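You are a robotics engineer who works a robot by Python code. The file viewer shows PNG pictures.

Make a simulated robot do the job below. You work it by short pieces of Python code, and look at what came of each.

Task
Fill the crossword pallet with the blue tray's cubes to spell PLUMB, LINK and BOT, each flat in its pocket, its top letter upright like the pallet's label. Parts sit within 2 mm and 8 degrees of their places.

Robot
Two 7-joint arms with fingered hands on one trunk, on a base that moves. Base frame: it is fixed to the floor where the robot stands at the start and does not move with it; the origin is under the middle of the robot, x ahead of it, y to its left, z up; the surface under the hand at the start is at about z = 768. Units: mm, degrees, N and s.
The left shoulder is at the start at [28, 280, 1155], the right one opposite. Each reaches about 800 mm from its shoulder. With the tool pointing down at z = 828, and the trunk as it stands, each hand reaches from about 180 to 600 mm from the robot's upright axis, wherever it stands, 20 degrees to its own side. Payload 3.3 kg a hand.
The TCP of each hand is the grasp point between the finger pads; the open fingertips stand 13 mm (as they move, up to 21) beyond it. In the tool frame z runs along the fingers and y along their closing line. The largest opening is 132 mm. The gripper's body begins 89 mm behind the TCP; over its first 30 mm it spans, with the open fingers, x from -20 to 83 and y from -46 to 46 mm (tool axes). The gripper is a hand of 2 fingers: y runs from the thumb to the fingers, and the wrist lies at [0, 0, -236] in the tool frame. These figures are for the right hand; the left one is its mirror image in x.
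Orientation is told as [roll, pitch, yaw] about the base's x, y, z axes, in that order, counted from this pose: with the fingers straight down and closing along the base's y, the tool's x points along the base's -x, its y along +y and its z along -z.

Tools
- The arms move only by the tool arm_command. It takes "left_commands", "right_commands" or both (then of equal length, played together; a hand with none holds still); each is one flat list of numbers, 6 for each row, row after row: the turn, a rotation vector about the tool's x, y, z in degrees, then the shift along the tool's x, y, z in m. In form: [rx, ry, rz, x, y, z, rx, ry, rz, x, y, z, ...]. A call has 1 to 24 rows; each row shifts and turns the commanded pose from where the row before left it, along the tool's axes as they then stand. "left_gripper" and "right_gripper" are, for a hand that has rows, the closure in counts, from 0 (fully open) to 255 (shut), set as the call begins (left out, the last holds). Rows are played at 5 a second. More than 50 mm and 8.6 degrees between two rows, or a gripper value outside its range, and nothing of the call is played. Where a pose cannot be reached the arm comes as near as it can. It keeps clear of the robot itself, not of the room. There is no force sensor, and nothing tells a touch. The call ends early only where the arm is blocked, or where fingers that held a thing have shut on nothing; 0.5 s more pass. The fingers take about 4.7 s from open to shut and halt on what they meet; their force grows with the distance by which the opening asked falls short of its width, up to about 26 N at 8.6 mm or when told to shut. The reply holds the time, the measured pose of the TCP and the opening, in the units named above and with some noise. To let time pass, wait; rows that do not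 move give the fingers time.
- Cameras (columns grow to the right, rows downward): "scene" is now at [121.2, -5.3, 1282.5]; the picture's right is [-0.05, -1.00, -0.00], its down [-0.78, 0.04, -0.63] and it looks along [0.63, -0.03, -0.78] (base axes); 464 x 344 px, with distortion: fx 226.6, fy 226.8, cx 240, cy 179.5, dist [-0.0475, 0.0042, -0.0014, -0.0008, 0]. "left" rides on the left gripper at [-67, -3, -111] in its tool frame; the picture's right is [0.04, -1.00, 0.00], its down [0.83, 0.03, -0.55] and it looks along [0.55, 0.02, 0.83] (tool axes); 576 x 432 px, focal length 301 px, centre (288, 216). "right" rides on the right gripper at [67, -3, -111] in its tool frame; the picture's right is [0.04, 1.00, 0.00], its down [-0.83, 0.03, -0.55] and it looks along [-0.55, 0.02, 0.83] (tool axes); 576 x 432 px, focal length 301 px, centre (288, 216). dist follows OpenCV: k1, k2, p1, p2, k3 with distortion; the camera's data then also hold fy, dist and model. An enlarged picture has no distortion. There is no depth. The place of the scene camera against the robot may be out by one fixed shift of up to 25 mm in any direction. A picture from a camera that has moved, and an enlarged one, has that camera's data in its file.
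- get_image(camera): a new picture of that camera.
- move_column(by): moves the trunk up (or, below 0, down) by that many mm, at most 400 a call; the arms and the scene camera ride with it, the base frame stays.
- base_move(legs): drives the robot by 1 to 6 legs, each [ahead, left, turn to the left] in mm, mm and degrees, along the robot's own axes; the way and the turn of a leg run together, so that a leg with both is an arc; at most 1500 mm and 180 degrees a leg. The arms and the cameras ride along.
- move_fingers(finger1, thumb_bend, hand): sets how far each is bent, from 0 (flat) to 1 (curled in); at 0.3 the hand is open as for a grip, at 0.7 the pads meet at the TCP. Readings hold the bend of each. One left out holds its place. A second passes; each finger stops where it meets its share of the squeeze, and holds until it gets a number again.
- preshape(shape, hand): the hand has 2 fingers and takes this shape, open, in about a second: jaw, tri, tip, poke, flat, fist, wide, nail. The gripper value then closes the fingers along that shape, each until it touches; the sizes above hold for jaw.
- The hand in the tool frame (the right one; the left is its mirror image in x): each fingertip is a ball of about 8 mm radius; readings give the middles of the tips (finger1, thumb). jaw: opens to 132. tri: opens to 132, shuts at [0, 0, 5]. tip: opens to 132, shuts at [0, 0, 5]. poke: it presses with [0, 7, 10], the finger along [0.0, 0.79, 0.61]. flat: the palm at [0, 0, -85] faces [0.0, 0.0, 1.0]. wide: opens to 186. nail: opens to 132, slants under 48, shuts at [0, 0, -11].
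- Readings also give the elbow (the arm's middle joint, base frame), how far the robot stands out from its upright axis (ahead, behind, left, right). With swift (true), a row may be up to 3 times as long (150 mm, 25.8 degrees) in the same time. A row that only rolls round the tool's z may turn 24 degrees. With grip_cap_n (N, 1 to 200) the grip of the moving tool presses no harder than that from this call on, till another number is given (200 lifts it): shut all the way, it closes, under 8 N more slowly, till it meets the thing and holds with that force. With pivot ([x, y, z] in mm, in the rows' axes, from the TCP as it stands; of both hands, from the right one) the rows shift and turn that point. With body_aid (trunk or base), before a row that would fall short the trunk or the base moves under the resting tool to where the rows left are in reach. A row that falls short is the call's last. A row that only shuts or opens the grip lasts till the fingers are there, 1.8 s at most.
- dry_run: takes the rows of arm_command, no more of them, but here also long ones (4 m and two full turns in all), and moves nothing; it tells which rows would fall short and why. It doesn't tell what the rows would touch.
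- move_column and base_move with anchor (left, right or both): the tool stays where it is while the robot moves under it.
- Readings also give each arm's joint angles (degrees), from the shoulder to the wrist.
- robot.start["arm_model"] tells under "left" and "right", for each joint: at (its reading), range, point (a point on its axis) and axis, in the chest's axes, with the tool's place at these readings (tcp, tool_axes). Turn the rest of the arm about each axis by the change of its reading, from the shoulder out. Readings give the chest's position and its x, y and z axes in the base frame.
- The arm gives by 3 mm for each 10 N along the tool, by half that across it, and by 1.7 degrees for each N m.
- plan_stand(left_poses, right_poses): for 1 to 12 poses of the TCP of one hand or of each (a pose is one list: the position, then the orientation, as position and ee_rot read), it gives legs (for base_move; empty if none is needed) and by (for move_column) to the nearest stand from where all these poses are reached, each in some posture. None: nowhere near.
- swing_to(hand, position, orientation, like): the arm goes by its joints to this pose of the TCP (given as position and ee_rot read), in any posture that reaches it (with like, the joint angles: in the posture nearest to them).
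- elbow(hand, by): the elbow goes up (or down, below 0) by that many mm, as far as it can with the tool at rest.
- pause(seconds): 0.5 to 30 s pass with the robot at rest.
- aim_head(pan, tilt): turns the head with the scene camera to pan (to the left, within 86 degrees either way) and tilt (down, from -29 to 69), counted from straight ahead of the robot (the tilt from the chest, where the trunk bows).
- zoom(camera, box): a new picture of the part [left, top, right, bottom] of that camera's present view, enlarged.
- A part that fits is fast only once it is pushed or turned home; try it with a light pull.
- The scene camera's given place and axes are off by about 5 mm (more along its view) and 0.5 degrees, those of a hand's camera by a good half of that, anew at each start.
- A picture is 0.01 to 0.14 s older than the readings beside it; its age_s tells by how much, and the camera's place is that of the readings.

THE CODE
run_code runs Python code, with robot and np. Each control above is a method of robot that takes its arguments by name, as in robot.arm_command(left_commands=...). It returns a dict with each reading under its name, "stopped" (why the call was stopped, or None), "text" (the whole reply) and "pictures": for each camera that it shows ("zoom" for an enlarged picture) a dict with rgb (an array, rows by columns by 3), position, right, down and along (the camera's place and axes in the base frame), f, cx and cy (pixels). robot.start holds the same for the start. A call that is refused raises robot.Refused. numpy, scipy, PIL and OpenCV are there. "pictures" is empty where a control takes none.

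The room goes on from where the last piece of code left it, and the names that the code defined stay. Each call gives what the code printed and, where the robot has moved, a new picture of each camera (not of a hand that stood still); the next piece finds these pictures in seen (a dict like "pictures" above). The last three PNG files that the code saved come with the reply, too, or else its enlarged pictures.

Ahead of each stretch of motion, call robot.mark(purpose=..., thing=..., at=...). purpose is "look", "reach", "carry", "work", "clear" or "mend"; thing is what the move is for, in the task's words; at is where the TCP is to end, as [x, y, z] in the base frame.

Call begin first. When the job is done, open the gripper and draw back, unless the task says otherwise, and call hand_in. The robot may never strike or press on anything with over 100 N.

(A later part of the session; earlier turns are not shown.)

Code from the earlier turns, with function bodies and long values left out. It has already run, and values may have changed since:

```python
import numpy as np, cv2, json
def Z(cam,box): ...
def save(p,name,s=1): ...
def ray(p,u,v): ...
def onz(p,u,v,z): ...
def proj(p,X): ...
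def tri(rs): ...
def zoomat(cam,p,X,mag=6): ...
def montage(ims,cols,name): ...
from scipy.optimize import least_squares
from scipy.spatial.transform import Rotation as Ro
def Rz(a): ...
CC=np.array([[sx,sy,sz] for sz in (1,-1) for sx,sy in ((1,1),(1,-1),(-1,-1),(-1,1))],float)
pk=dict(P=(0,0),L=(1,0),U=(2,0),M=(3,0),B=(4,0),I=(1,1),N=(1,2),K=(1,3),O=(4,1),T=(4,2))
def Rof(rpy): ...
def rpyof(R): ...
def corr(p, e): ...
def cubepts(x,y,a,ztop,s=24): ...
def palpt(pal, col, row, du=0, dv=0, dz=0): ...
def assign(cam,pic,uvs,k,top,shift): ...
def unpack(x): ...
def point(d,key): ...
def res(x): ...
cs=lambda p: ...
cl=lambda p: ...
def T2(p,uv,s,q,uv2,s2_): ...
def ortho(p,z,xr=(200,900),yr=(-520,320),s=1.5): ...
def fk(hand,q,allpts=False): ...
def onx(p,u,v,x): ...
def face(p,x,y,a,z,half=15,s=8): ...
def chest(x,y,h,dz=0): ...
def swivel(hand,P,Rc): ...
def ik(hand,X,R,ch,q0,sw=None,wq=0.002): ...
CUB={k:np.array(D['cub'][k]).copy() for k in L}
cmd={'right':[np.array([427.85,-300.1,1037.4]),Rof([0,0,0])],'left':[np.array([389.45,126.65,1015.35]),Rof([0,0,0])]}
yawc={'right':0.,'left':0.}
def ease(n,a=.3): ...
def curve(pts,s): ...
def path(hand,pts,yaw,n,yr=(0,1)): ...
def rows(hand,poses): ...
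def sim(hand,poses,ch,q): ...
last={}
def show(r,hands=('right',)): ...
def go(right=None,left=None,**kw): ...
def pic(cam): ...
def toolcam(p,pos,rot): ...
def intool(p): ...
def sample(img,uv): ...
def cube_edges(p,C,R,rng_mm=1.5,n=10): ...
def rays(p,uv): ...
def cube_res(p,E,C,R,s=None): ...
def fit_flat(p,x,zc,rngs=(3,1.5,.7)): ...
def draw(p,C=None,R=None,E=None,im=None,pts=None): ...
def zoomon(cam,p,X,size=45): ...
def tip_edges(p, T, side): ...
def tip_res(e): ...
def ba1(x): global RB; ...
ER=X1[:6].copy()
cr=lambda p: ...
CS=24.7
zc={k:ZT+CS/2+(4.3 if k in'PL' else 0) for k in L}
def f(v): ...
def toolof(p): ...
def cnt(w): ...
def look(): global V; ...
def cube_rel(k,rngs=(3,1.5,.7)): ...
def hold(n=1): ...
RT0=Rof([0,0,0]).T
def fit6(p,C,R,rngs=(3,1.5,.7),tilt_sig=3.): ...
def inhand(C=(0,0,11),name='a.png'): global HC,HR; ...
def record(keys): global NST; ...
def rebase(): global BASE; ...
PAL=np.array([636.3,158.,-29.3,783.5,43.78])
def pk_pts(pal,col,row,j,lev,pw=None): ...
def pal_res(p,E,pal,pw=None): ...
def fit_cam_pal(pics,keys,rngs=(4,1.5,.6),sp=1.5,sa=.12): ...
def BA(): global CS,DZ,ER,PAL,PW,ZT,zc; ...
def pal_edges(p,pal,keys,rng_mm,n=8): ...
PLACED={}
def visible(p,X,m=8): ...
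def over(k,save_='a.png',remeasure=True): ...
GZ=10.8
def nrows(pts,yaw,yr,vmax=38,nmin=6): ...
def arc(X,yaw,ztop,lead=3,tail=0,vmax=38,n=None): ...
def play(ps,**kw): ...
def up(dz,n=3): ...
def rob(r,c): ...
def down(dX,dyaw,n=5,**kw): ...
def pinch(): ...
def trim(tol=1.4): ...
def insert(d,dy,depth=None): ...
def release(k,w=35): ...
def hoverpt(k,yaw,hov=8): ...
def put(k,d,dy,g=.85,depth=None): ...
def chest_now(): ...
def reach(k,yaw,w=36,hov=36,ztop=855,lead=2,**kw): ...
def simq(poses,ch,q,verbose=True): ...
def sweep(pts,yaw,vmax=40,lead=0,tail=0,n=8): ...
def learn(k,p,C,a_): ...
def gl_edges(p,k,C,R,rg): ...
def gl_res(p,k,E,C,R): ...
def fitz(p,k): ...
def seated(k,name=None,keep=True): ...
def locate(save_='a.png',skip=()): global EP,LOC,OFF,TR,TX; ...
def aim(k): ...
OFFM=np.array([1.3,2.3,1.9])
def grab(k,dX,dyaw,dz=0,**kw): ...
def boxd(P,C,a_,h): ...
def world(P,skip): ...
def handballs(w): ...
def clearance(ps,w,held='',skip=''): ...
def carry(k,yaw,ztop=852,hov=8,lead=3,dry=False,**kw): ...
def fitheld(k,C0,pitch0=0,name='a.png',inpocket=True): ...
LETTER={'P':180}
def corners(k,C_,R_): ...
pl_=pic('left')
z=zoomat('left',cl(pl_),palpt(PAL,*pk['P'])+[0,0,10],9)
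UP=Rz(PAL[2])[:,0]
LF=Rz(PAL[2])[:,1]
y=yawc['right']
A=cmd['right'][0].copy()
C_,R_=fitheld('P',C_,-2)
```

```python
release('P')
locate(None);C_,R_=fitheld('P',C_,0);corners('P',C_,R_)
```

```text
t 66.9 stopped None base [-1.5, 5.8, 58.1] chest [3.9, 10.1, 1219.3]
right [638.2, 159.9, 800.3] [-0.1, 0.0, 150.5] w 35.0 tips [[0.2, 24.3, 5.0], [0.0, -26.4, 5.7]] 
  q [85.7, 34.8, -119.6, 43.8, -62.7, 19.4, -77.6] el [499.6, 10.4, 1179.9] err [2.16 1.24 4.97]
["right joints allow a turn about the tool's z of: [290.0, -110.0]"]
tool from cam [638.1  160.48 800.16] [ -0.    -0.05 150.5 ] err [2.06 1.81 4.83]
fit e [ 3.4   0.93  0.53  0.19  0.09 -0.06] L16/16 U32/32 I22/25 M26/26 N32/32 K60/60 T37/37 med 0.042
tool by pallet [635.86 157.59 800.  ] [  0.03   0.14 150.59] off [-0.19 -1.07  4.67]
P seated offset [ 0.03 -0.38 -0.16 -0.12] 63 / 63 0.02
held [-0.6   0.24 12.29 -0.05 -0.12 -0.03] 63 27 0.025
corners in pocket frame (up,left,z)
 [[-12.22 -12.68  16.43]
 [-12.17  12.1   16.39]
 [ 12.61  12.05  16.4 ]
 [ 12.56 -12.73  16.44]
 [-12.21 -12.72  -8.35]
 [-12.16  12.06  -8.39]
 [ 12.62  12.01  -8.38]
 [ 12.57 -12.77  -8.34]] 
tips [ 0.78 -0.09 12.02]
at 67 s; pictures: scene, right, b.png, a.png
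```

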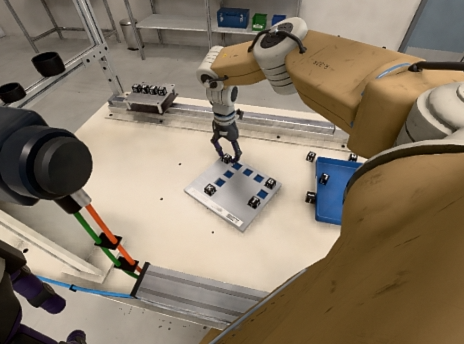

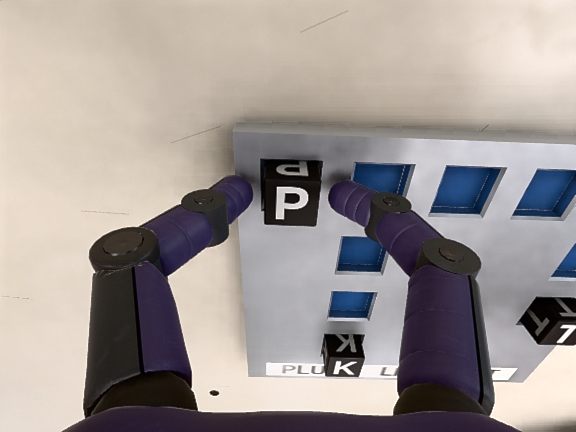

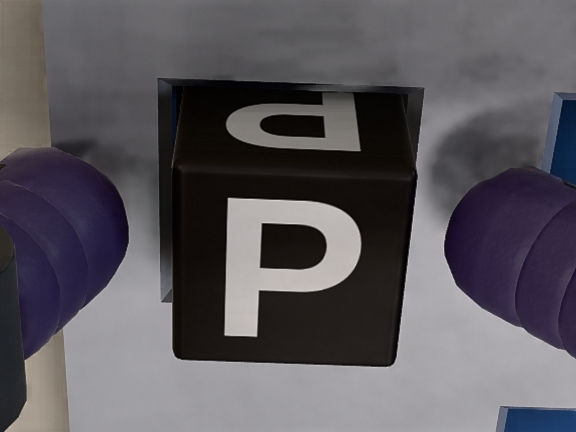

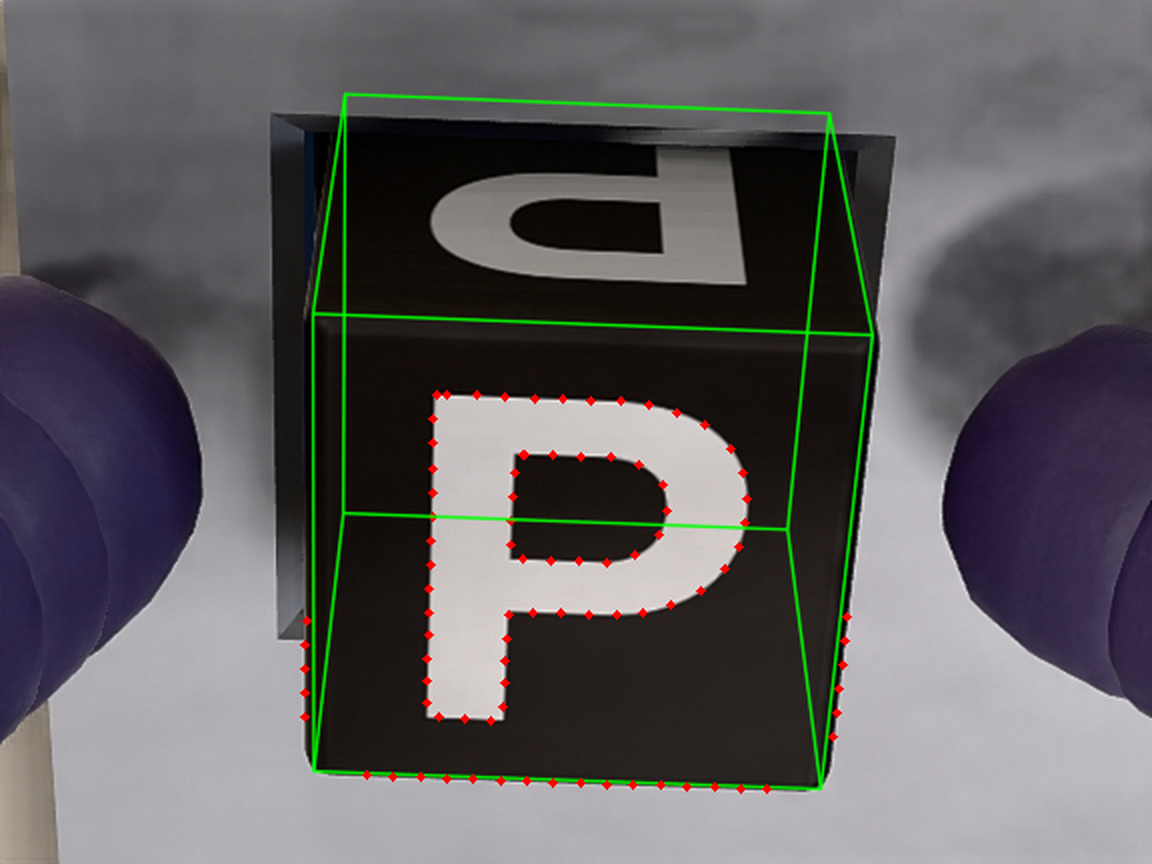

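```python
def reach(k,yaw,w=36,hov=34,ztop=848,**kw):
    G=np.r_[CUB[k][:2],zc[k]+GZ]
    for lead in range(1,8):
        ps=arc(G+[0,0,hov]-OFFM,yaw,ztop,lead=lead,**kw)
        if all(p[0][2]-cmd['right'][0][2]>18 or abs(p[1]-yawc['right'])<1 for p in ps[:8]): break
    cl_=clearance(ps,w);print(len(ps),'rows, lead',lead,cl_)
    t=robot.dry_run(right_commands=rows('right',ps[-24:])[0])['text']
    assert 'every row is in reach' in t,t
    robot.mark(purpose='reach',thing='cube '+k,at=[float(v) for v in G])
    return play(ps,right_gripper=cnt(w))
OFFM=np.array([0,1.9,3.3])
r=reach('L',CUB['L'][2]-90,w=35,n=15)
dX,dyaw=aim('L');save(Z('right',[190,80,420,250]),'b.png',1.5)
```

```text
15 rows, lead 1 {'f-P': 4.1, 'f-L': 19.3, 'f-tray3': 20.2, 'f-B': 43.5}
t 70.9 stopped None base [-1.5, 5.8, 58.1] chest [4.2, 8.6, 1219.3]
right [596.2, -164.0, 828.2] [0.0, 0.0, 65.2] w 35.4 tips [[0.2, 24.3, 5.0], [0.0, -26.4, 5.7]] 
  q [92.9, 102.7, -112.1, 101.5, -69.9, -4.5, -9.1] el [472.7, -311.2, 1209.9] err [-0.74  1.02  2.61]
["right joints allow a turn about the tool's z of: [180.0, -160.0]"]
tool from cam [ 595.81 -163.68  828.58] [ 0.07 -0.06 65.13] err [-1.14  1.34  2.99]
L cube [ 597.41 -163.12  783.37  155.71] (np.float64(24.67), 0.025, 50, 50) move [  1.61   0.56 -34.41] turn 0.58
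at 71 s; pictures: scene, right, a.png, b.png
```

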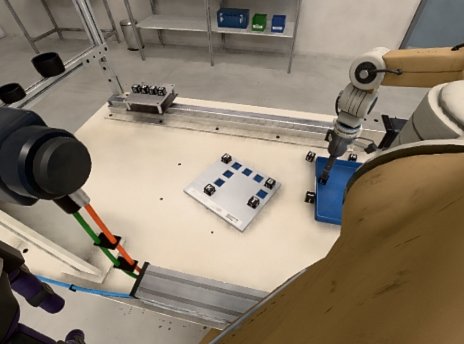

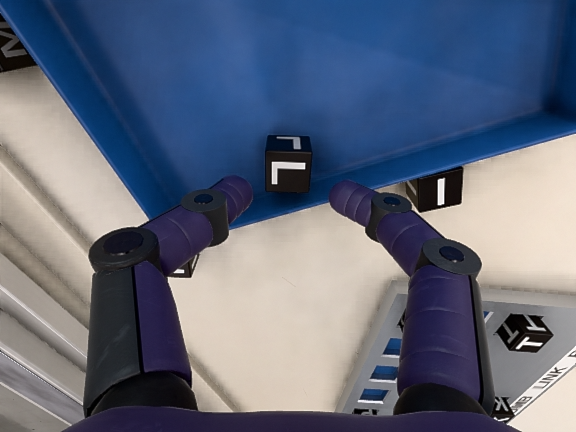

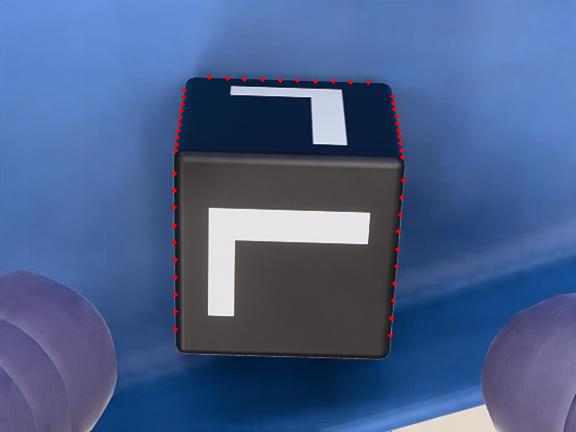

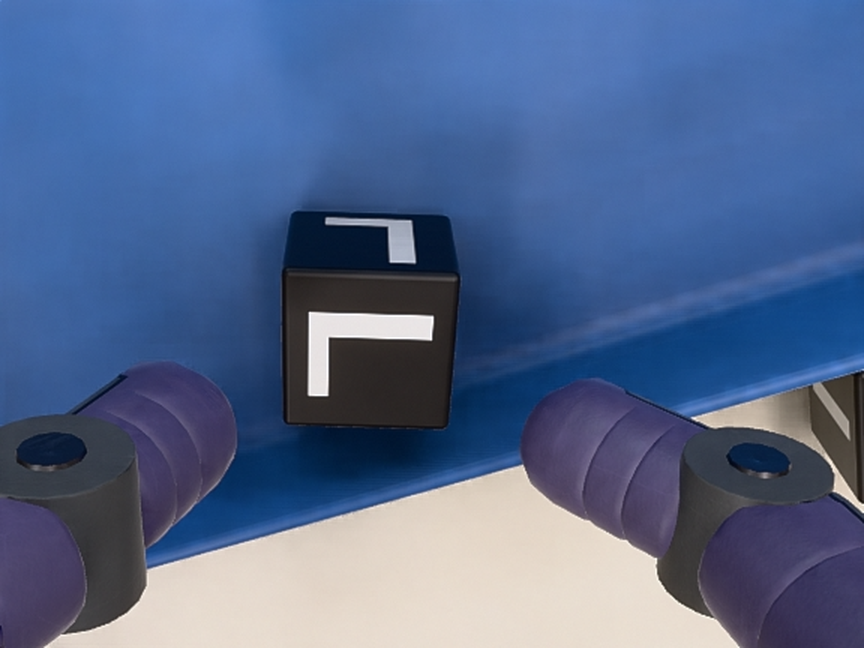

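```python
zb=cr(Z('right',[190,80,420,250]))
for u,v in[(200,557),(520,468),(864,362)]:
    X=onz(zb,u/1.5,v/1.5,796);print(X,np.interp(X[0],[449.8,688],[-128,-144.5]))
grab('L',dX+cmd['right'][1]@[1.2,0,0],dyaw,right_gripper=cnt(32))
```

```text
[ 636.06 -140.3   796.  ] -140.9023636751134
[ 583.28 -136.61  796.  ] -137.2461481259405
[ 532.   -134.72  796.  ] -133.69427843510684
t 72.6 stopped None base [-1.5, 5.8, 58.1] chest [4.2, 8.7, 1219.3]
right [597.2, -165.7, 794.2] [0.1, 0.0, 65.7] w 32.2 tips [[0.3, 23.4, 4.8], [0.3, -24.7, 4.5]] 
  q [89.2, 99.0, -119.0, 98.0, -59.2, -3.9, -9.8] el [484.0, -297.3, 1207.5] err [-0.48  0.14  3.37]
["right joints allow a turn about the tool's z of: [180.0, -160.0]"]
in hand [-1.4  -0.4  10.66] rot [-0.03  1.26 -0.17] (0.018, 80, 80, 5)
at 73 s; pictures: scene, right, c.png
```

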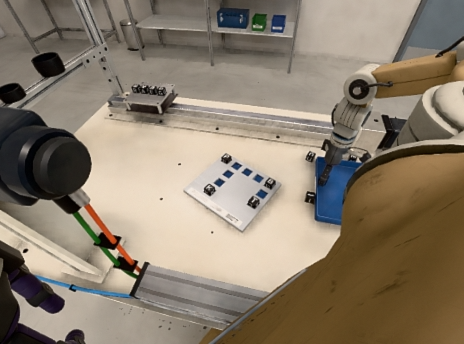

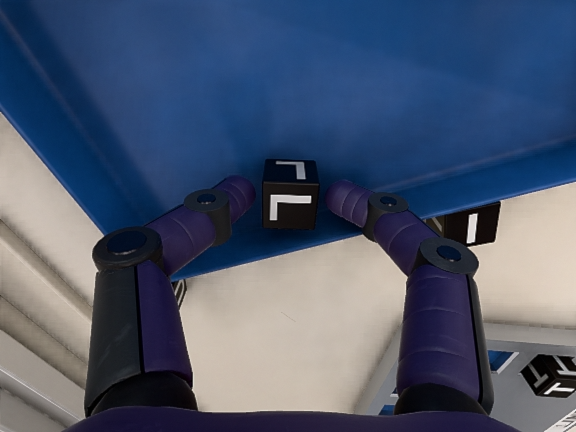

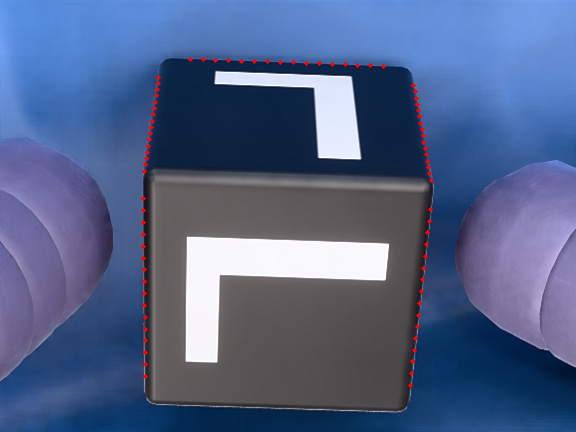

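```python
LETTER.update(L=90,U=90,I=180,N=180,M=0)
def held(k,name='b.png',inpocket=False):
    global HC,HR
    HC,HR=fitheld(k,HC,0,name,inpocket)
def over(k,save_=None,remeasure=True,inpocket=False):
    locate(save_)
    if remeasure: held(k,inpocket=inpocket)
    C=TX+TR@HC;Rw=TR@HR;bot=C-Rw[:,2]*CS/2;d=bot-palpt(PAL,*pk[k])
    dy=(np.degrees(np.arctan2(Rw[1,0],Rw[0,0]))-PAL[2]+45)%90-45
    print('>> cube bottom - pocket mouth',d,'(up,left)',(d@Rz(PAL[2]))[:2],'yaw err',round(dy,2),'tilt',np.degrees(Rw[:2,2]))
    return d,dy
def longcarry(k,yaw,hov=9):
    robot.mark(purpose='carry',thing='cube '+k,at=[float(v) for v in palpt(PAL,*pk[k])+[0,0,15]])
    r=go(up(829-3-cmd['right'][0][2],4));assert not r['stopped'];held(k)
    A=cmd['right'][0];X=hoverpt(k,yaw,hov)
    ps=sweep([A+[0,0,22],np.r_[(A+X)[:2]/2,852],np.r_[X[:2],850],X],yaw,tail=1);cl_=clearance(ps,23,k);print(len(ps),cl_)
    t=robot.dry_run(right_commands=rows('right',ps)[0])['text'];assert 'every row is in reach' in t,t
    assert min(cl_.values())>2
    return go(ps)
pinch();OFF=np.array([0,-1,3.6])
r=longcarry('L',241.1);d,dy=over('L')
```

```text
t 73.7 stopped None base [-1.5, 5.8, 58.1] chest [4.3, 8.6, 1219.3]
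right [597.3, -165.7, 794.2] [0.1, 0.0, 65.7] w 21.8 tips [[0.1, 19.3, 5.1], [0.2, -18.0, 3.1]] 
  q [89.2, 99.0, -119.1, 98.0, -59.2, -3.9, -9.9] el [484.0, -297.3, 1207.5] err [-0.38  0.14  3.37]
["right joints allow a turn about the tool's z of: [180.0, -160.0]"]
t 74.8 stopped None base [-1.5, 5.8, 58.1] chest [4.1, 8.6, 1219.3]
right [597.8, -165.2, 829.7] [0.0, -0.1, 65.7] w 21.8 tips [[0.1, 19.3, 5.1], [0.2, -18.0, 3.1]] 
  q [90.9, 102.8, -110.3, 101.4, -69.6, -4.0, -9.8] el [473.6, -311.6, 1207.4] err [0.12 0.64 3.7 ]
["right joints allow a turn about the tool's z of: [180.0, -160.0]"]
held [-1.05  0.67  9.67  0.4   0.26  0.08] 49 76 0.026
23 {'c-tray3': 10.5, 'c-P': 16.8, 'f-P': 22.2, 'f-tray3': 22.7}
t 80.6 stopped None base [-1.5, 5.8, 58.1] chest [4.9, 11.5, 1220.6]
right [615.3, 123.6, 814.3] [0.1, 0.1, -119.4] w 21.8 tips [[0.1, 19.3, 5.1], [0.2, -18.0, 3.1]] 
  q [90.5, 47.6, -117.2, 68.8, -63.6, 8.9, -159.3] el [531.6, -48.8, 1207.1] err [1.52 1.42 3.16]
["right joints allow a turn about the tool's z of: [340.0, -20.0]"]
tool from cam [615.24 120.92 814.34] [   0.37    0.07 -119.43] err [ 1.46 -1.26  3.2 ]
fit e [-2.5   0.25  1.38 -0.06  0.21 -0.14] P63/63 L10/11 I24/24 N32/32 U17/20 K50/50 M28/28 O32/32 T0/0 med 0.043
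tool by pallet [612.95 120.86 813.4 ] [   0.47    0.01 -119.2 ] off [-0.83 -1.32  2.25]
B seated offset [-0.6  -1.35 -0.08 -0.05] 77 / 77 0.023
held [-1.04  0.68  9.69  0.29  0.22  0.03] 49 71 0.035
>> cube bottom - pocket mouth [-0.7  -0.33  7.64] (up,left) [-0.45 -0.63] yaw err 0.04 tilt [-0.28 -0.11]
at 81 s; pictures: scene, right, b.png
```

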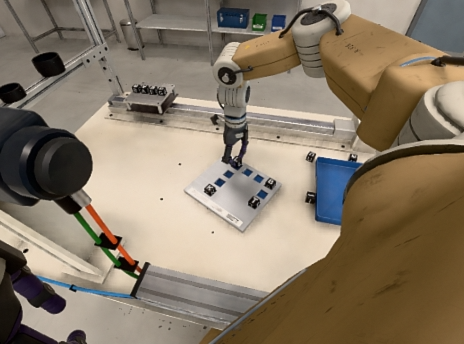

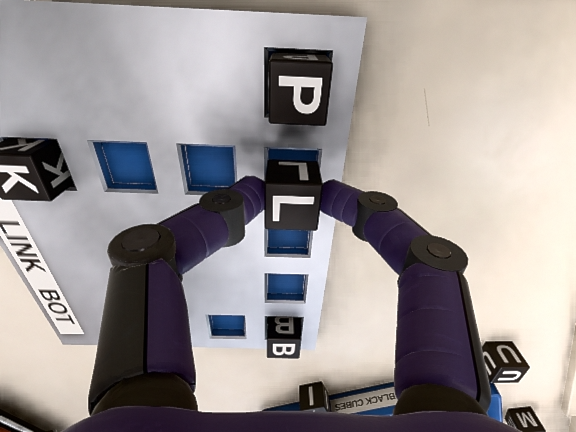

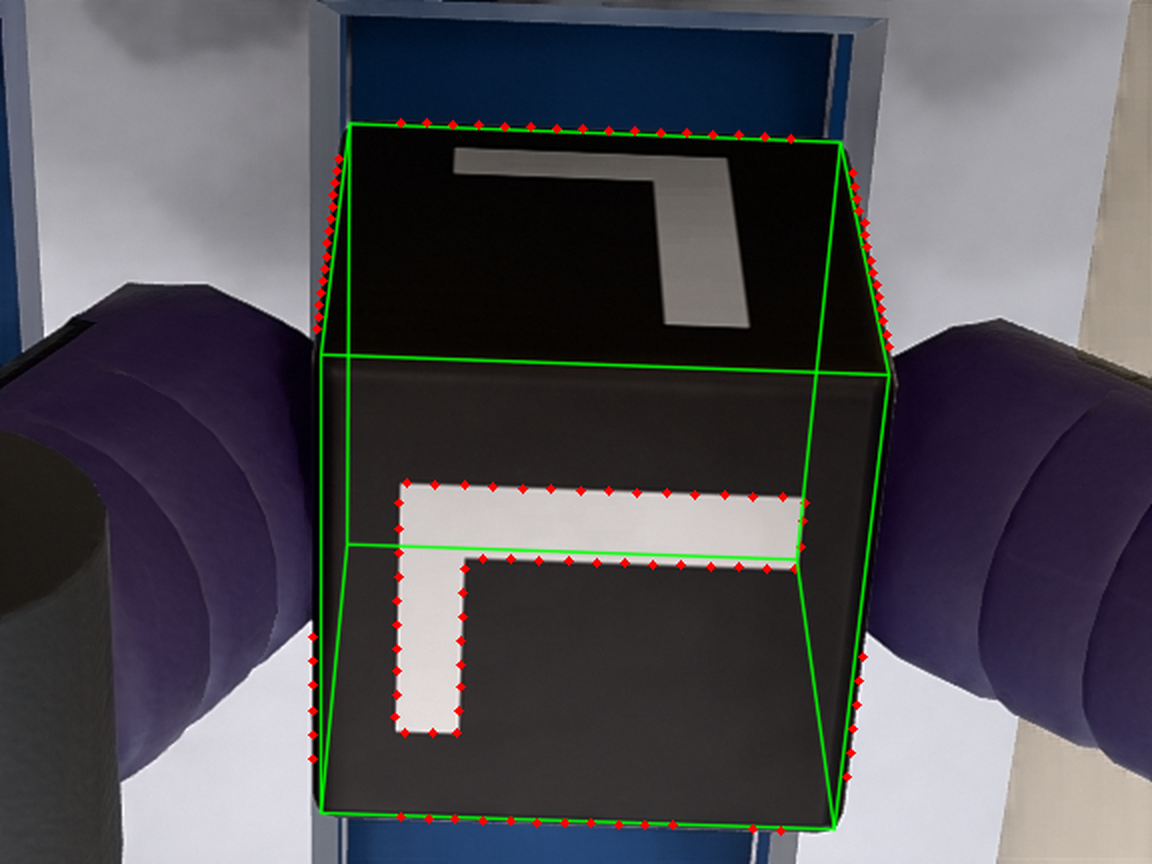

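```python
PLACED.pop('B',None)
def put(k,d,dy,depth=None,bias=np.zeros(3)):
    X=cmd['right'][0]-(d-bias)*[.75,.75,1];y=yawc['right']-dy*.6
    go([(X+[0,0,z],y) for z in(d[2]*.65,d[2]*.25+1,1.3)])
    d,dy=over(k)
    if np.abs((d-bias)@Rz(PAL[2]))[:2].max()>1.1:
        go([(cmd['right'][0]-(d-bias)*[.8,.8,0]-[0,0,max(d[2]-1,0)],yawc['right'])]);d,dy=over(k)
    depth=depth or min(7.8,HC[2]-1.9);X=cmd['right'][0]-(d-bias)*[.8,.8,1];y=yawc['right']
    go([(X+[0,0,z],y) for z in(min(d[2],.5),-1.8,-depth*.65,-depth)])
    return over(k,inpocket=True)
d,dy=put('L',d,dy)
```

```text
t 81.5 stopped None base [-1.5, 5.8, 58.1] chest [5.0, 11.5, 1220.6]
right [615.6, 122.3, 807.3] [0.0, 0.0, -119.4] w 21.8 tips [[0.1, 19.3, 5.1], [0.2, -18.0, 3.1]] 
  q [89.5, 47.0, -117.5, 67.2, -62.8, 9.4, -159.9] el [527.5, -44.9, 1202.4] err [ 1.29 -0.13  2.5 ]
["right joints allow a turn about the tool's z of: [350.0, -20.0]"]
tool from cam [616.27 121.62 806.89] [   0.17   -0.07 -119.34] err [ 1.96 -0.81  2.1 ]
fit e [-2.03  1.39  0.73 -0.1   0.18 -0.  ] P63/63 L2/6 I25/25 N32/32 U18/18 K29/29 M32/32 O32/32 T0/0 med 0.052
tool by pallet [614.04 120.79 807.17] [   0.32   -0.16 -119.24] off [-0.26 -1.64  2.38]
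B seated offset [-0.59 -1.4  -0.07 -0.01] 77 / 77 0.024
held [-1.07  0.67  9.75  0.42  0.25  0.12] 49 71 0.047
>> cube bottom - pocket mouth [ 0.26 -0.43  1.37] (up,left) [ 0.44 -0.25] yaw err -0.09 tilt [ 0.05 -0.12]
t 82.6 stopped None base [-1.5, 5.8, 58.1] chest [4.8, 11.5, 1220.6]
right [613.9, 123.9, 798.3] [0.0, 0.0, -119.4] w 21.8 tips [[0.1, 19.3, 5.1], [0.2, -18.0, 3.1]] 
  q [88.0, 46.4, -117.6, 66.2, -61.5, 9.3, -160.0] el [526.1, -41.1, 1194.2] err [-0.2   1.13  2.67]
["right joints allow a turn about the tool's z of: [350.0, -20.0]"]
tool from cam [615.27 120.76 797.52] [   0.26   -0.   -119.35] err [ 1.17 -2.01  1.88]
fit e [-2.58  0.45  0.37 -0.13  0.16 -0.1 ] P63/63 L0/0 I21/21 N32/32 U22/28 K8/8 M26/29 B77/77 O32/32 T0/0 med 0.027
tool by pallet [612.93 121.02 797.61] [   0.35   -0.12 -119.18] off [-1.16 -1.75  1.97]
held [-1.12  0.75  9.66  0.42  0.08  0.04] 49 28 0.037
>> cube bottom - pocket mouth [-0.8  -0.31 -8.12] (up,left) [-0.55 -0.66] yaw err 0.05 tilt [ 0.09 -0.  ]
at 83 s; pictures: scene, right, b.png
```

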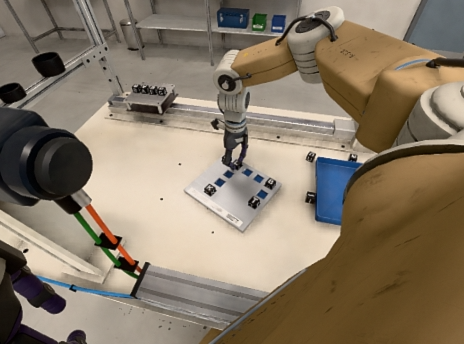

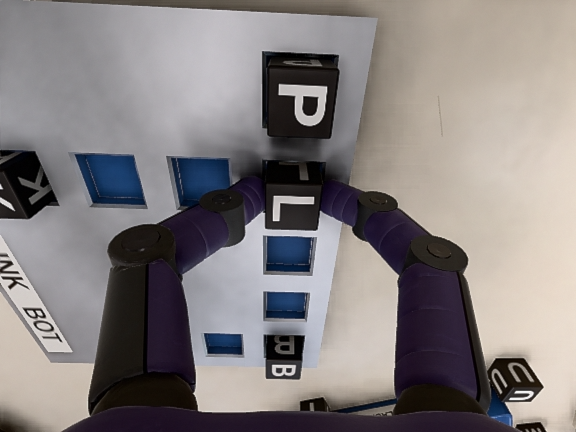

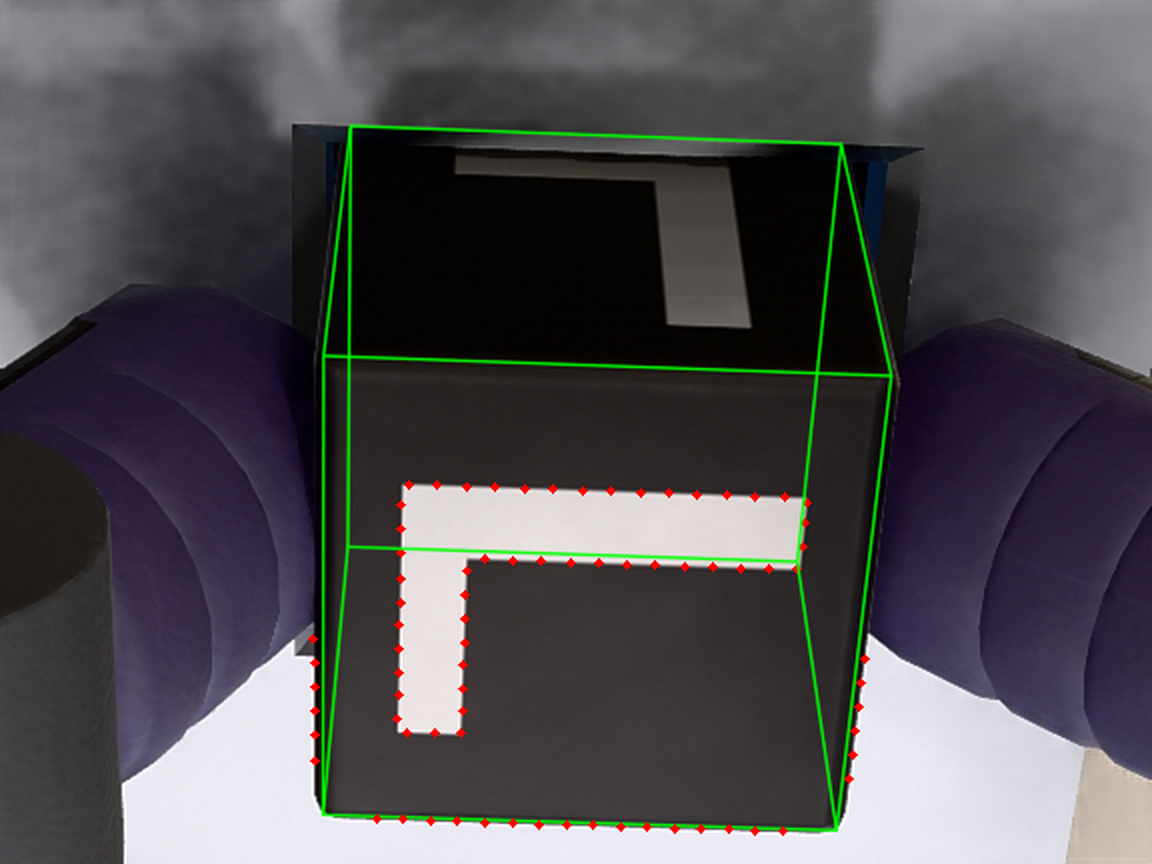

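```python
release('L');locate(None);PLACED.pop('B',None)
OFFM=np.array([-.3,1.,3.2])
r=reach('I',CUB['I'][2]+180,w=35)
dX,dyaw=aim('I')
```

```text
t 83.7 stopped None base [-1.5, 5.8, 58.1] chest [4.9, 11.5, 1220.6]
right [614.1, 123.9, 798.3] [0.0, 0.0, -119.4] w 37.7 tips [[0.0, 25.4, 4.6], [0.0, -26.6, 4.1]] 
  q [88.0, 46.4, -117.6, 66.3, -61.5, 9.2, -159.9] el [526.1, -41.1, 1194.2] err [0.   1.13 2.67]
["right joints allow a turn about the tool's z of: [350.0, -20.0]"]
tool from cam [615.45 120.74 797.55] [   0.29    0.06 -119.38] err [ 1.35 -2.03  1.92]
fit e [-2.54  0.51  0.27 -0.12  0.17 -0.11] P63/63 I16/16 N32/32 U21/29 K8/8 M31/31 B77/77 O32/32 T0/0 med 0.032
tool by pallet [613.16 121.   797.75] [   0.38   -0.06 -119.2 ] off [-0.93 -1.77  2.11]
L seated offset [-0.33 -0.39 -0.28  0.03] 49 / 49 0.027
23 rows, lead 3 {'f-L': 3.8, 'f-tray3': 16.2, 'f-I': 19.6, 'f-P': 22.7}
t 89.2 stopped None base [-1.5, 5.8, 58.1] chest [3.9, 9.1, 1219.4]
right [522.6, -116.2, 825.4] [0.0, 0.2, 82.1] w 36.6 tips [[0.4, 25.3, 5.1], [0.1, -26.2, 4.2]] 
  q [86.5, 99.4, -110.1, 122.2, -68.6, -12.4, -3.8] el [487.9, -295.0, 1211.7] err [0.84 1.64 4.  ]
["right joints allow a turn about the tool's z of: [170.0, -160.0]"]
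tool from cam [ 520.36 -116.69  825.24] [ 0.19  0.23 81.99] err [-1.4   1.15  3.84]
I cube [ 520.27 -116.95  779.87  -97.48] (np.float64(24.79), 0.023, 36, 36) move [ -0.1   -0.27 -34.57] turn 0.53
at 89 s; pictures: scene, right, b.png, a.png
```

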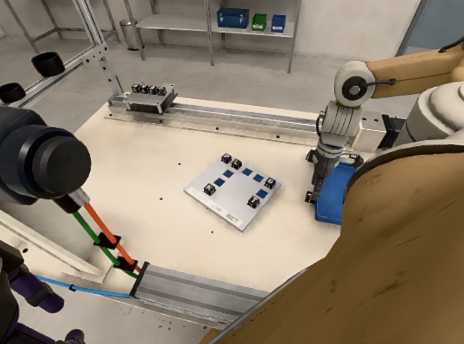

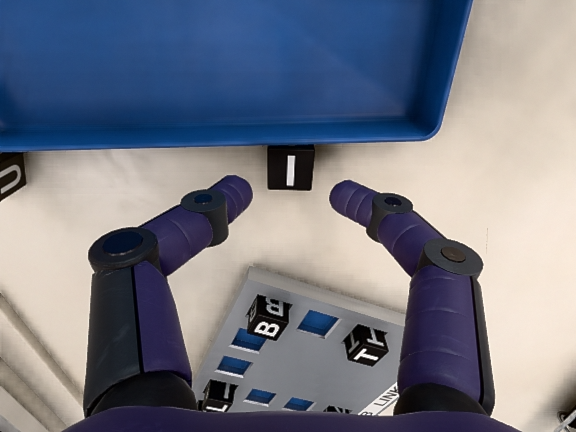

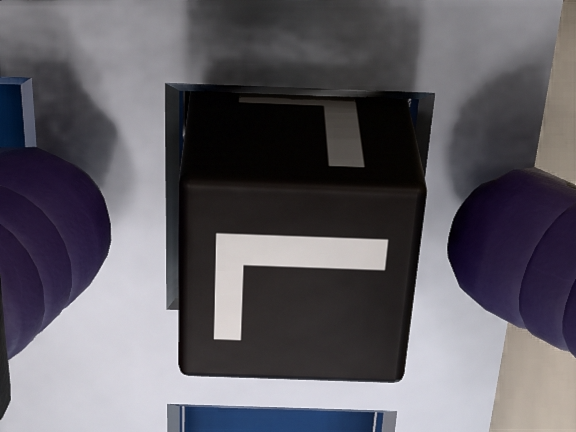

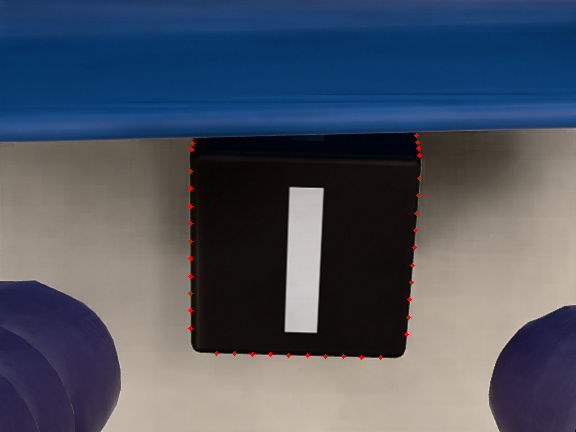

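```python
def grab(k,dX,dyaw,dz=0,hidden=False,**kw):
    global HC
    X,R=toolof(V);err=(X+np.array(last['right_position']))/2-cmd['right'][0]-OFFM
    down(dX+err*[.4,.4,.7]+[0,0,dz],dyaw*.7,6,**kw);HC=np.array([0,0,GZ-dz*-1.]);held(k,'c.png',hidden)
def arc(X,yaw,ztop,lead=3,tail=0,vmax=38,n=None,side=np.zeros(3)):
    A=cmd['right'][0];X=np.array(X,float);dy=yaw-yawc['right'];B=A+side
    pts=[A,[B[0],B[1],(A[2]+ztop)/2],np.array([A[0],A[1],ztop])+2*side,A*[.7,.7,0]+X*[.3,.3,0]+[0,0,ztop],A*[.3,.3,0]+X*[.7,.7,0]+[0,0,ztop],[X[0],X[1],ztop],X]
    for n in range(n or 8,45):
        P=curve(pts,ease(n,.35));m=n-lead-tail
        Y=yawc['right']+dy*np.r_[np.zeros(lead),ease(m,1.6/m),np.ones(tail)]
        if np.linalg.norm(np.diff(np.vstack([A,P]),axis=0),axis=1).max()<=vmax and np.abs(np.diff(Y)).max()<=8.55: break
    return [(P[i],Y[i]) for i in range(n)]
grab('I',dX,dyaw,hidden=True)
assert np.abs(HC-[0,-.3,GZ]).max()<2
pinch();held('I','c.png',True)
OFF=np.array([-.4,-1.4,2.8])
r=carry('I',151.,n=15,tail=1,hov=9,side=np.array([.3,5,0]))
d,dy=over('I')
```

```text
t 90.8 stopped None base [-1.5, 5.8, 58.1] chest [3.9, 9.1, 1219.4]
right [522.8, -115.2, 789.3] [0.3, 0.2, 82.6] w 36.6 tips [[0.4, 25.3, 5.1], [0.1, -26.2, 4.2]] 
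  q [81.9, 95.3, -115.8, 117.4, -58.1, -14.7, -6.9] el [495.1, -281.5, 1204.0] err [1.13 2.75 1.96]
["right joints allow a turn about the tool's z of: [180.0, -160.0]"]
held [ 1.29  0.69 10.11  0.14 -0.12 -0.09] 34 27 0.011
t 92.2 stopped None base [-1.5, 5.8, 58.1] chest [4.0, 9.1, 1219.4]
right [522.8, -115.1, 789.4] [0.3, 0.2, 82.6] w 22.6 tips [[0.2, 18.6, 5.1], [-0.2, -18.3, 4.0]] 
  q [81.9, 95.3, -115.8, 117.4, -58.1, -14.6, -6.9] el [495.1, -281.5, 1204.0] err [1.13 2.85 2.06]
["right joints allow a turn about the tool's z of: [180.0, -160.0]"]
held [ 1.46  0.3   9.63  0.33 -0.3  -0.07] 34 25 0.012
15 rows {'c-tray3': 2.1, 'f-tray3': 5.6, 'c-L': 19.8, 'f-L': 25.9}
t 95.7 stopped None base [-1.5, 5.8, 58.1] chest [4.9, 9.8, 1219.2]
right [576.4, 144.5, 815.3] [-0.2, 0.1, 150.7] w 22.6 tips [[0.2, 18.6, 5.1], [-0.2, -18.3, 4.0]] 
  q [90.8, 45.8, -115.3, 76.3, -64.8, 5.3, -60.8] el [525.7, -34.7, 1207.5] err [1.37 0.83 3.4 ]
["right joints allow a turn about the tool's z of: [240.0, -120.0]"]
tool from cam [574.73 144.35 814.98] [ -0.06   0.1  150.66] err [-0.3   0.69  3.08]
fit e [ 1.27  0.67 -0.65  0.09  0.09  0.02] L49/49 P63/63 U32/32 I12/12 M27/32 N15/15 O32/32 K60/60 T52/52 med 0.066
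tool by pallet [574.05 143.04 815.77] [  0.02   0.2  150.7 ] off [-0.98 -0.63  3.87]
held [ 1.31  0.34  9.75  0.15 -0.61 -0.07] 34 71 0.019
>> cube bottom - pocket mouth [-0.76  0.85  9.96] (up,left) [-1.08  0.37] yaw err 0.04 tilt [ 0.29 -0.31]
at 96 s; pictures: scene, right, c.png, b.png
```

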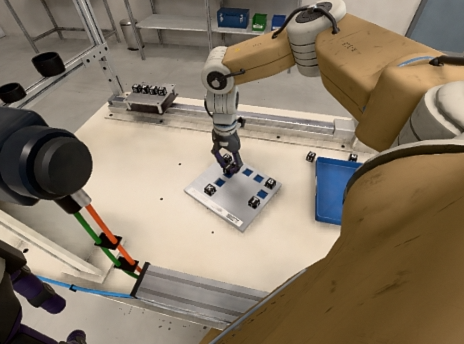

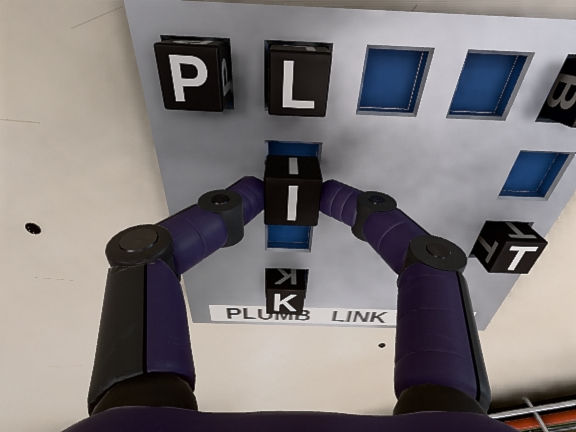

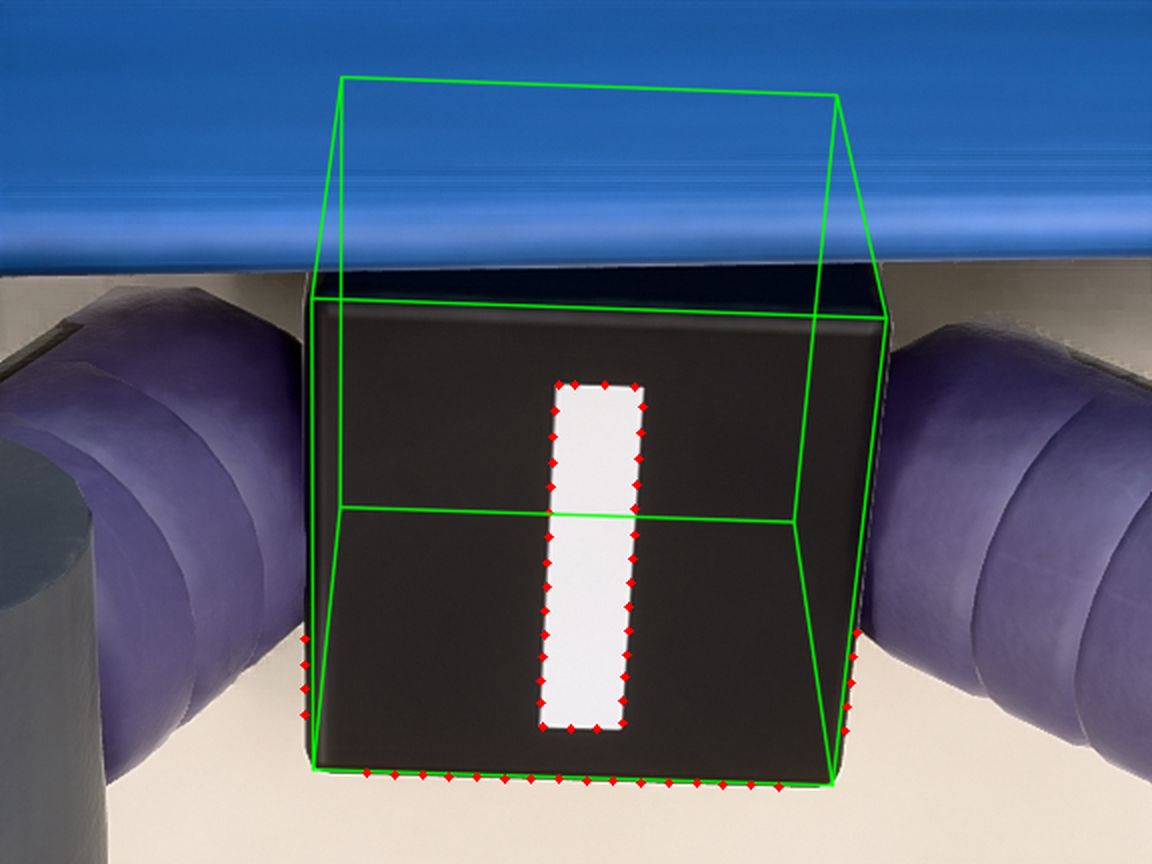

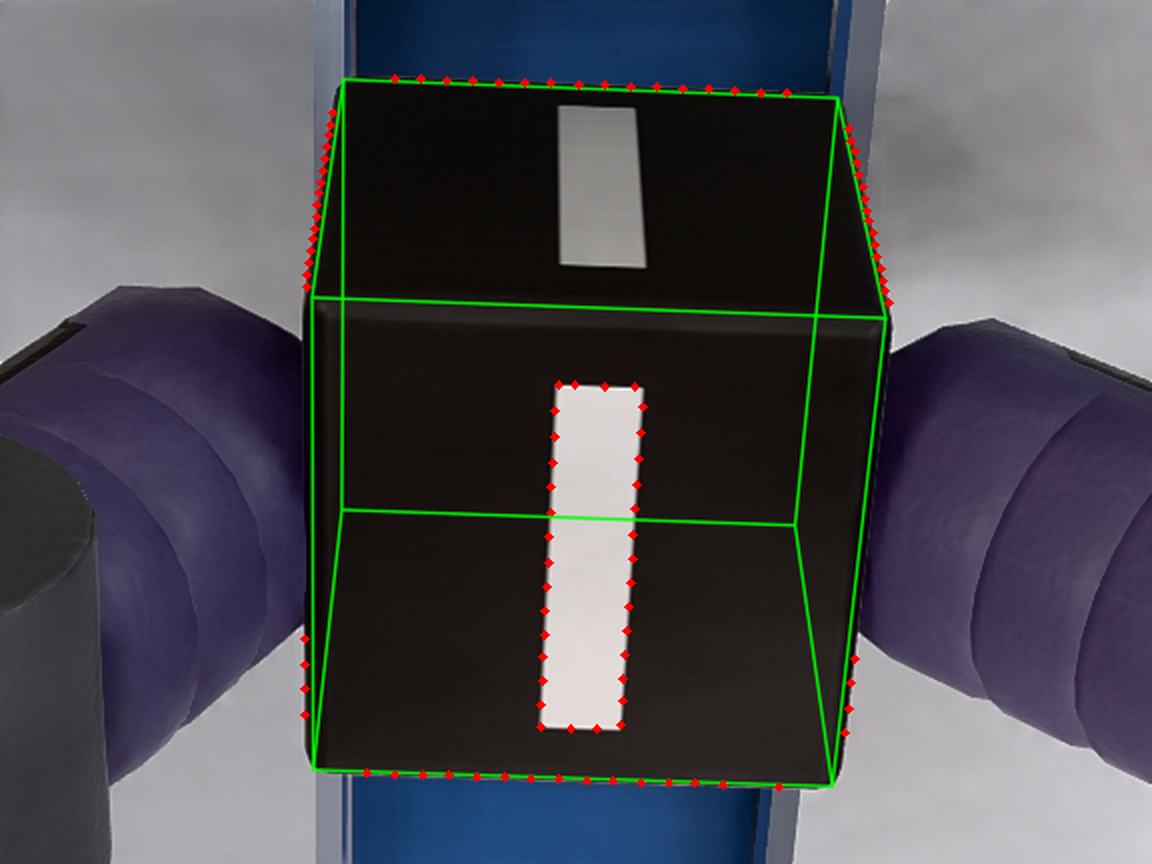

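```python
d,dy=put('I',d,dy)
def ok(d): return d[2]<-6 and np.abs(d[:2]).max()<1.6 and np.degrees(np.abs((TR@HR)[:2,2])).max()<3
assert ok(d)
release('I');locate(None)
OFFM=np.array([-.2,1.8,3.0])
r=reach('N',CUB['N'][2]+180,w=36,n=18)
dX,dyaw=aim('N')
```

```text
t 96.6 stopped None base [-1.5, 5.8, 58.1] chest [4.9, 9.9, 1219.2]
right [579.2, 143.7, 805.7] [-0.2, 0.0, 150.6] w 22.6 tips [[0.2, 18.6, 5.1], [-0.2, -18.3, 4.0]] 
  q [89.2, 45.1, -115.6, 74.2, -63.4, 5.5, -61.7] el [528.6, -34.0, 1201.1] err [3.6  0.67 2.46]
["right joints allow a turn about the tool's z of: [240.0, -120.0]"]
tool from cam [576.47 143.97 805.12] [  0.01   0.07 150.55] err [0.87 0.94 1.87]
fit e [ 0.49  0.14 -0.26  0.1   0.04 -0.05] L49/49 P63/63 U32/32 I2/5 M27/32 N19/26 O26/26 K60/60 T52/52 med 0.064
tool by pallet [576.4  143.35 805.29] [  0.02   0.17 150.62] off [0.8  0.32 2.05]
held [ 1.81  0.38  9.23 -0.14  1.79 -0.12] 34 60 0.051
>> cube bottom - pocket mouth [ 2.41  0.58 -0.  ] (up,left) [1.82 1.68] yaw err 0.01 tilt [-1.63  1.1 ]
t 97.2 stopped None base [-1.5, 5.8, 58.1] chest [4.9, 9.9, 1219.2]
right [576.1, 145.4, 805.8] [-0.3, 0.1, 150.6] w 22.6 tips [[0.2, 18.6, 5.1], [-0.2, -18.3, 4.0]] 
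  q [89.2, 45.3, -115.5, 75.1, -63.4, 5.0, -61.2] el [527.9, -36.2, 1201.7] err [2.43 2.84 2.56]
["right joints allow a turn about the tool's z of: [240.0, -120.0]"]
tool from cam [575.81 143.7  805.06] [ -0.17   0.03 150.47] err [2.14 1.14 1.82]
fit e [ 0.86  1.63  0.39  0.15  0.14 -0.05] L49/49 P63/63 U32/32 I3/3 M26/32 N23/23 O26/26 K60/60 T52/52 med 0.065
tool by pallet [574.12 143.22 805.45] [ -0.08   0.18 150.59] off [0.45 0.66 2.21]
held [ 1.24  0.32  9.89  0.26 -0.52 -0.04] 34 50 0.036
>> cube bottom - pocket mouth [-0.71  1.13 -0.5 ] (up,left) [-1.17  0.64] yaw err -0.1 tilt [ 0.13 -0.46]
t 98.4 stopped None base [-1.5, 5.8, 58.1] chest [4.9, 9.9, 1219.2]
right [577.2, 144.0, 800.3] [-0.3, 0.1, 150.6] w 22.6 tips [[0.2, 18.6, 5.1], [-0.2, -18.3, 4.0]] 
  q [88.4, 45.0, -115.6, 74.3, -62.7, 5.0, -61.6] el [525.3, -33.5, 1198.4] err [2.96 2.34 4.36]
["right joints allow a turn about the tool's z of: [250.0, -120.0]"]
tool from cam [575.48 142.86 800.27] [ -0.08  -0.07 150.45] err [1.24 1.2  4.33]
fit e [ 0.33  0.34  0.55  0.22  0.09 -0.09] L49/49 P63/63 U32/32 I1/1 M24/31 N25/32 O23/23 K60/60 T52/52 med 0.071
tool by pallet [575.11 142.46 799.73] [ -0.07   0.16 150.58] off [0.87 0.8  3.79]
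held [ 1.49  0.34  9.51  0.1  -0.3  -0.08] 34 24 0.011
>> cube bottom - pocket mouth [ 0.5   0.18 -5.84] (up,left) [0.35 0.4 ] yaw err -0.07 tilt [ 0.04 -0.21]
Traceback (most recent call last):
  File "code55", line 3, in <module>
    assert ok(d)
           ~~^^^
AssertionError
at 98 s; pictures: scene, right, b.png
```

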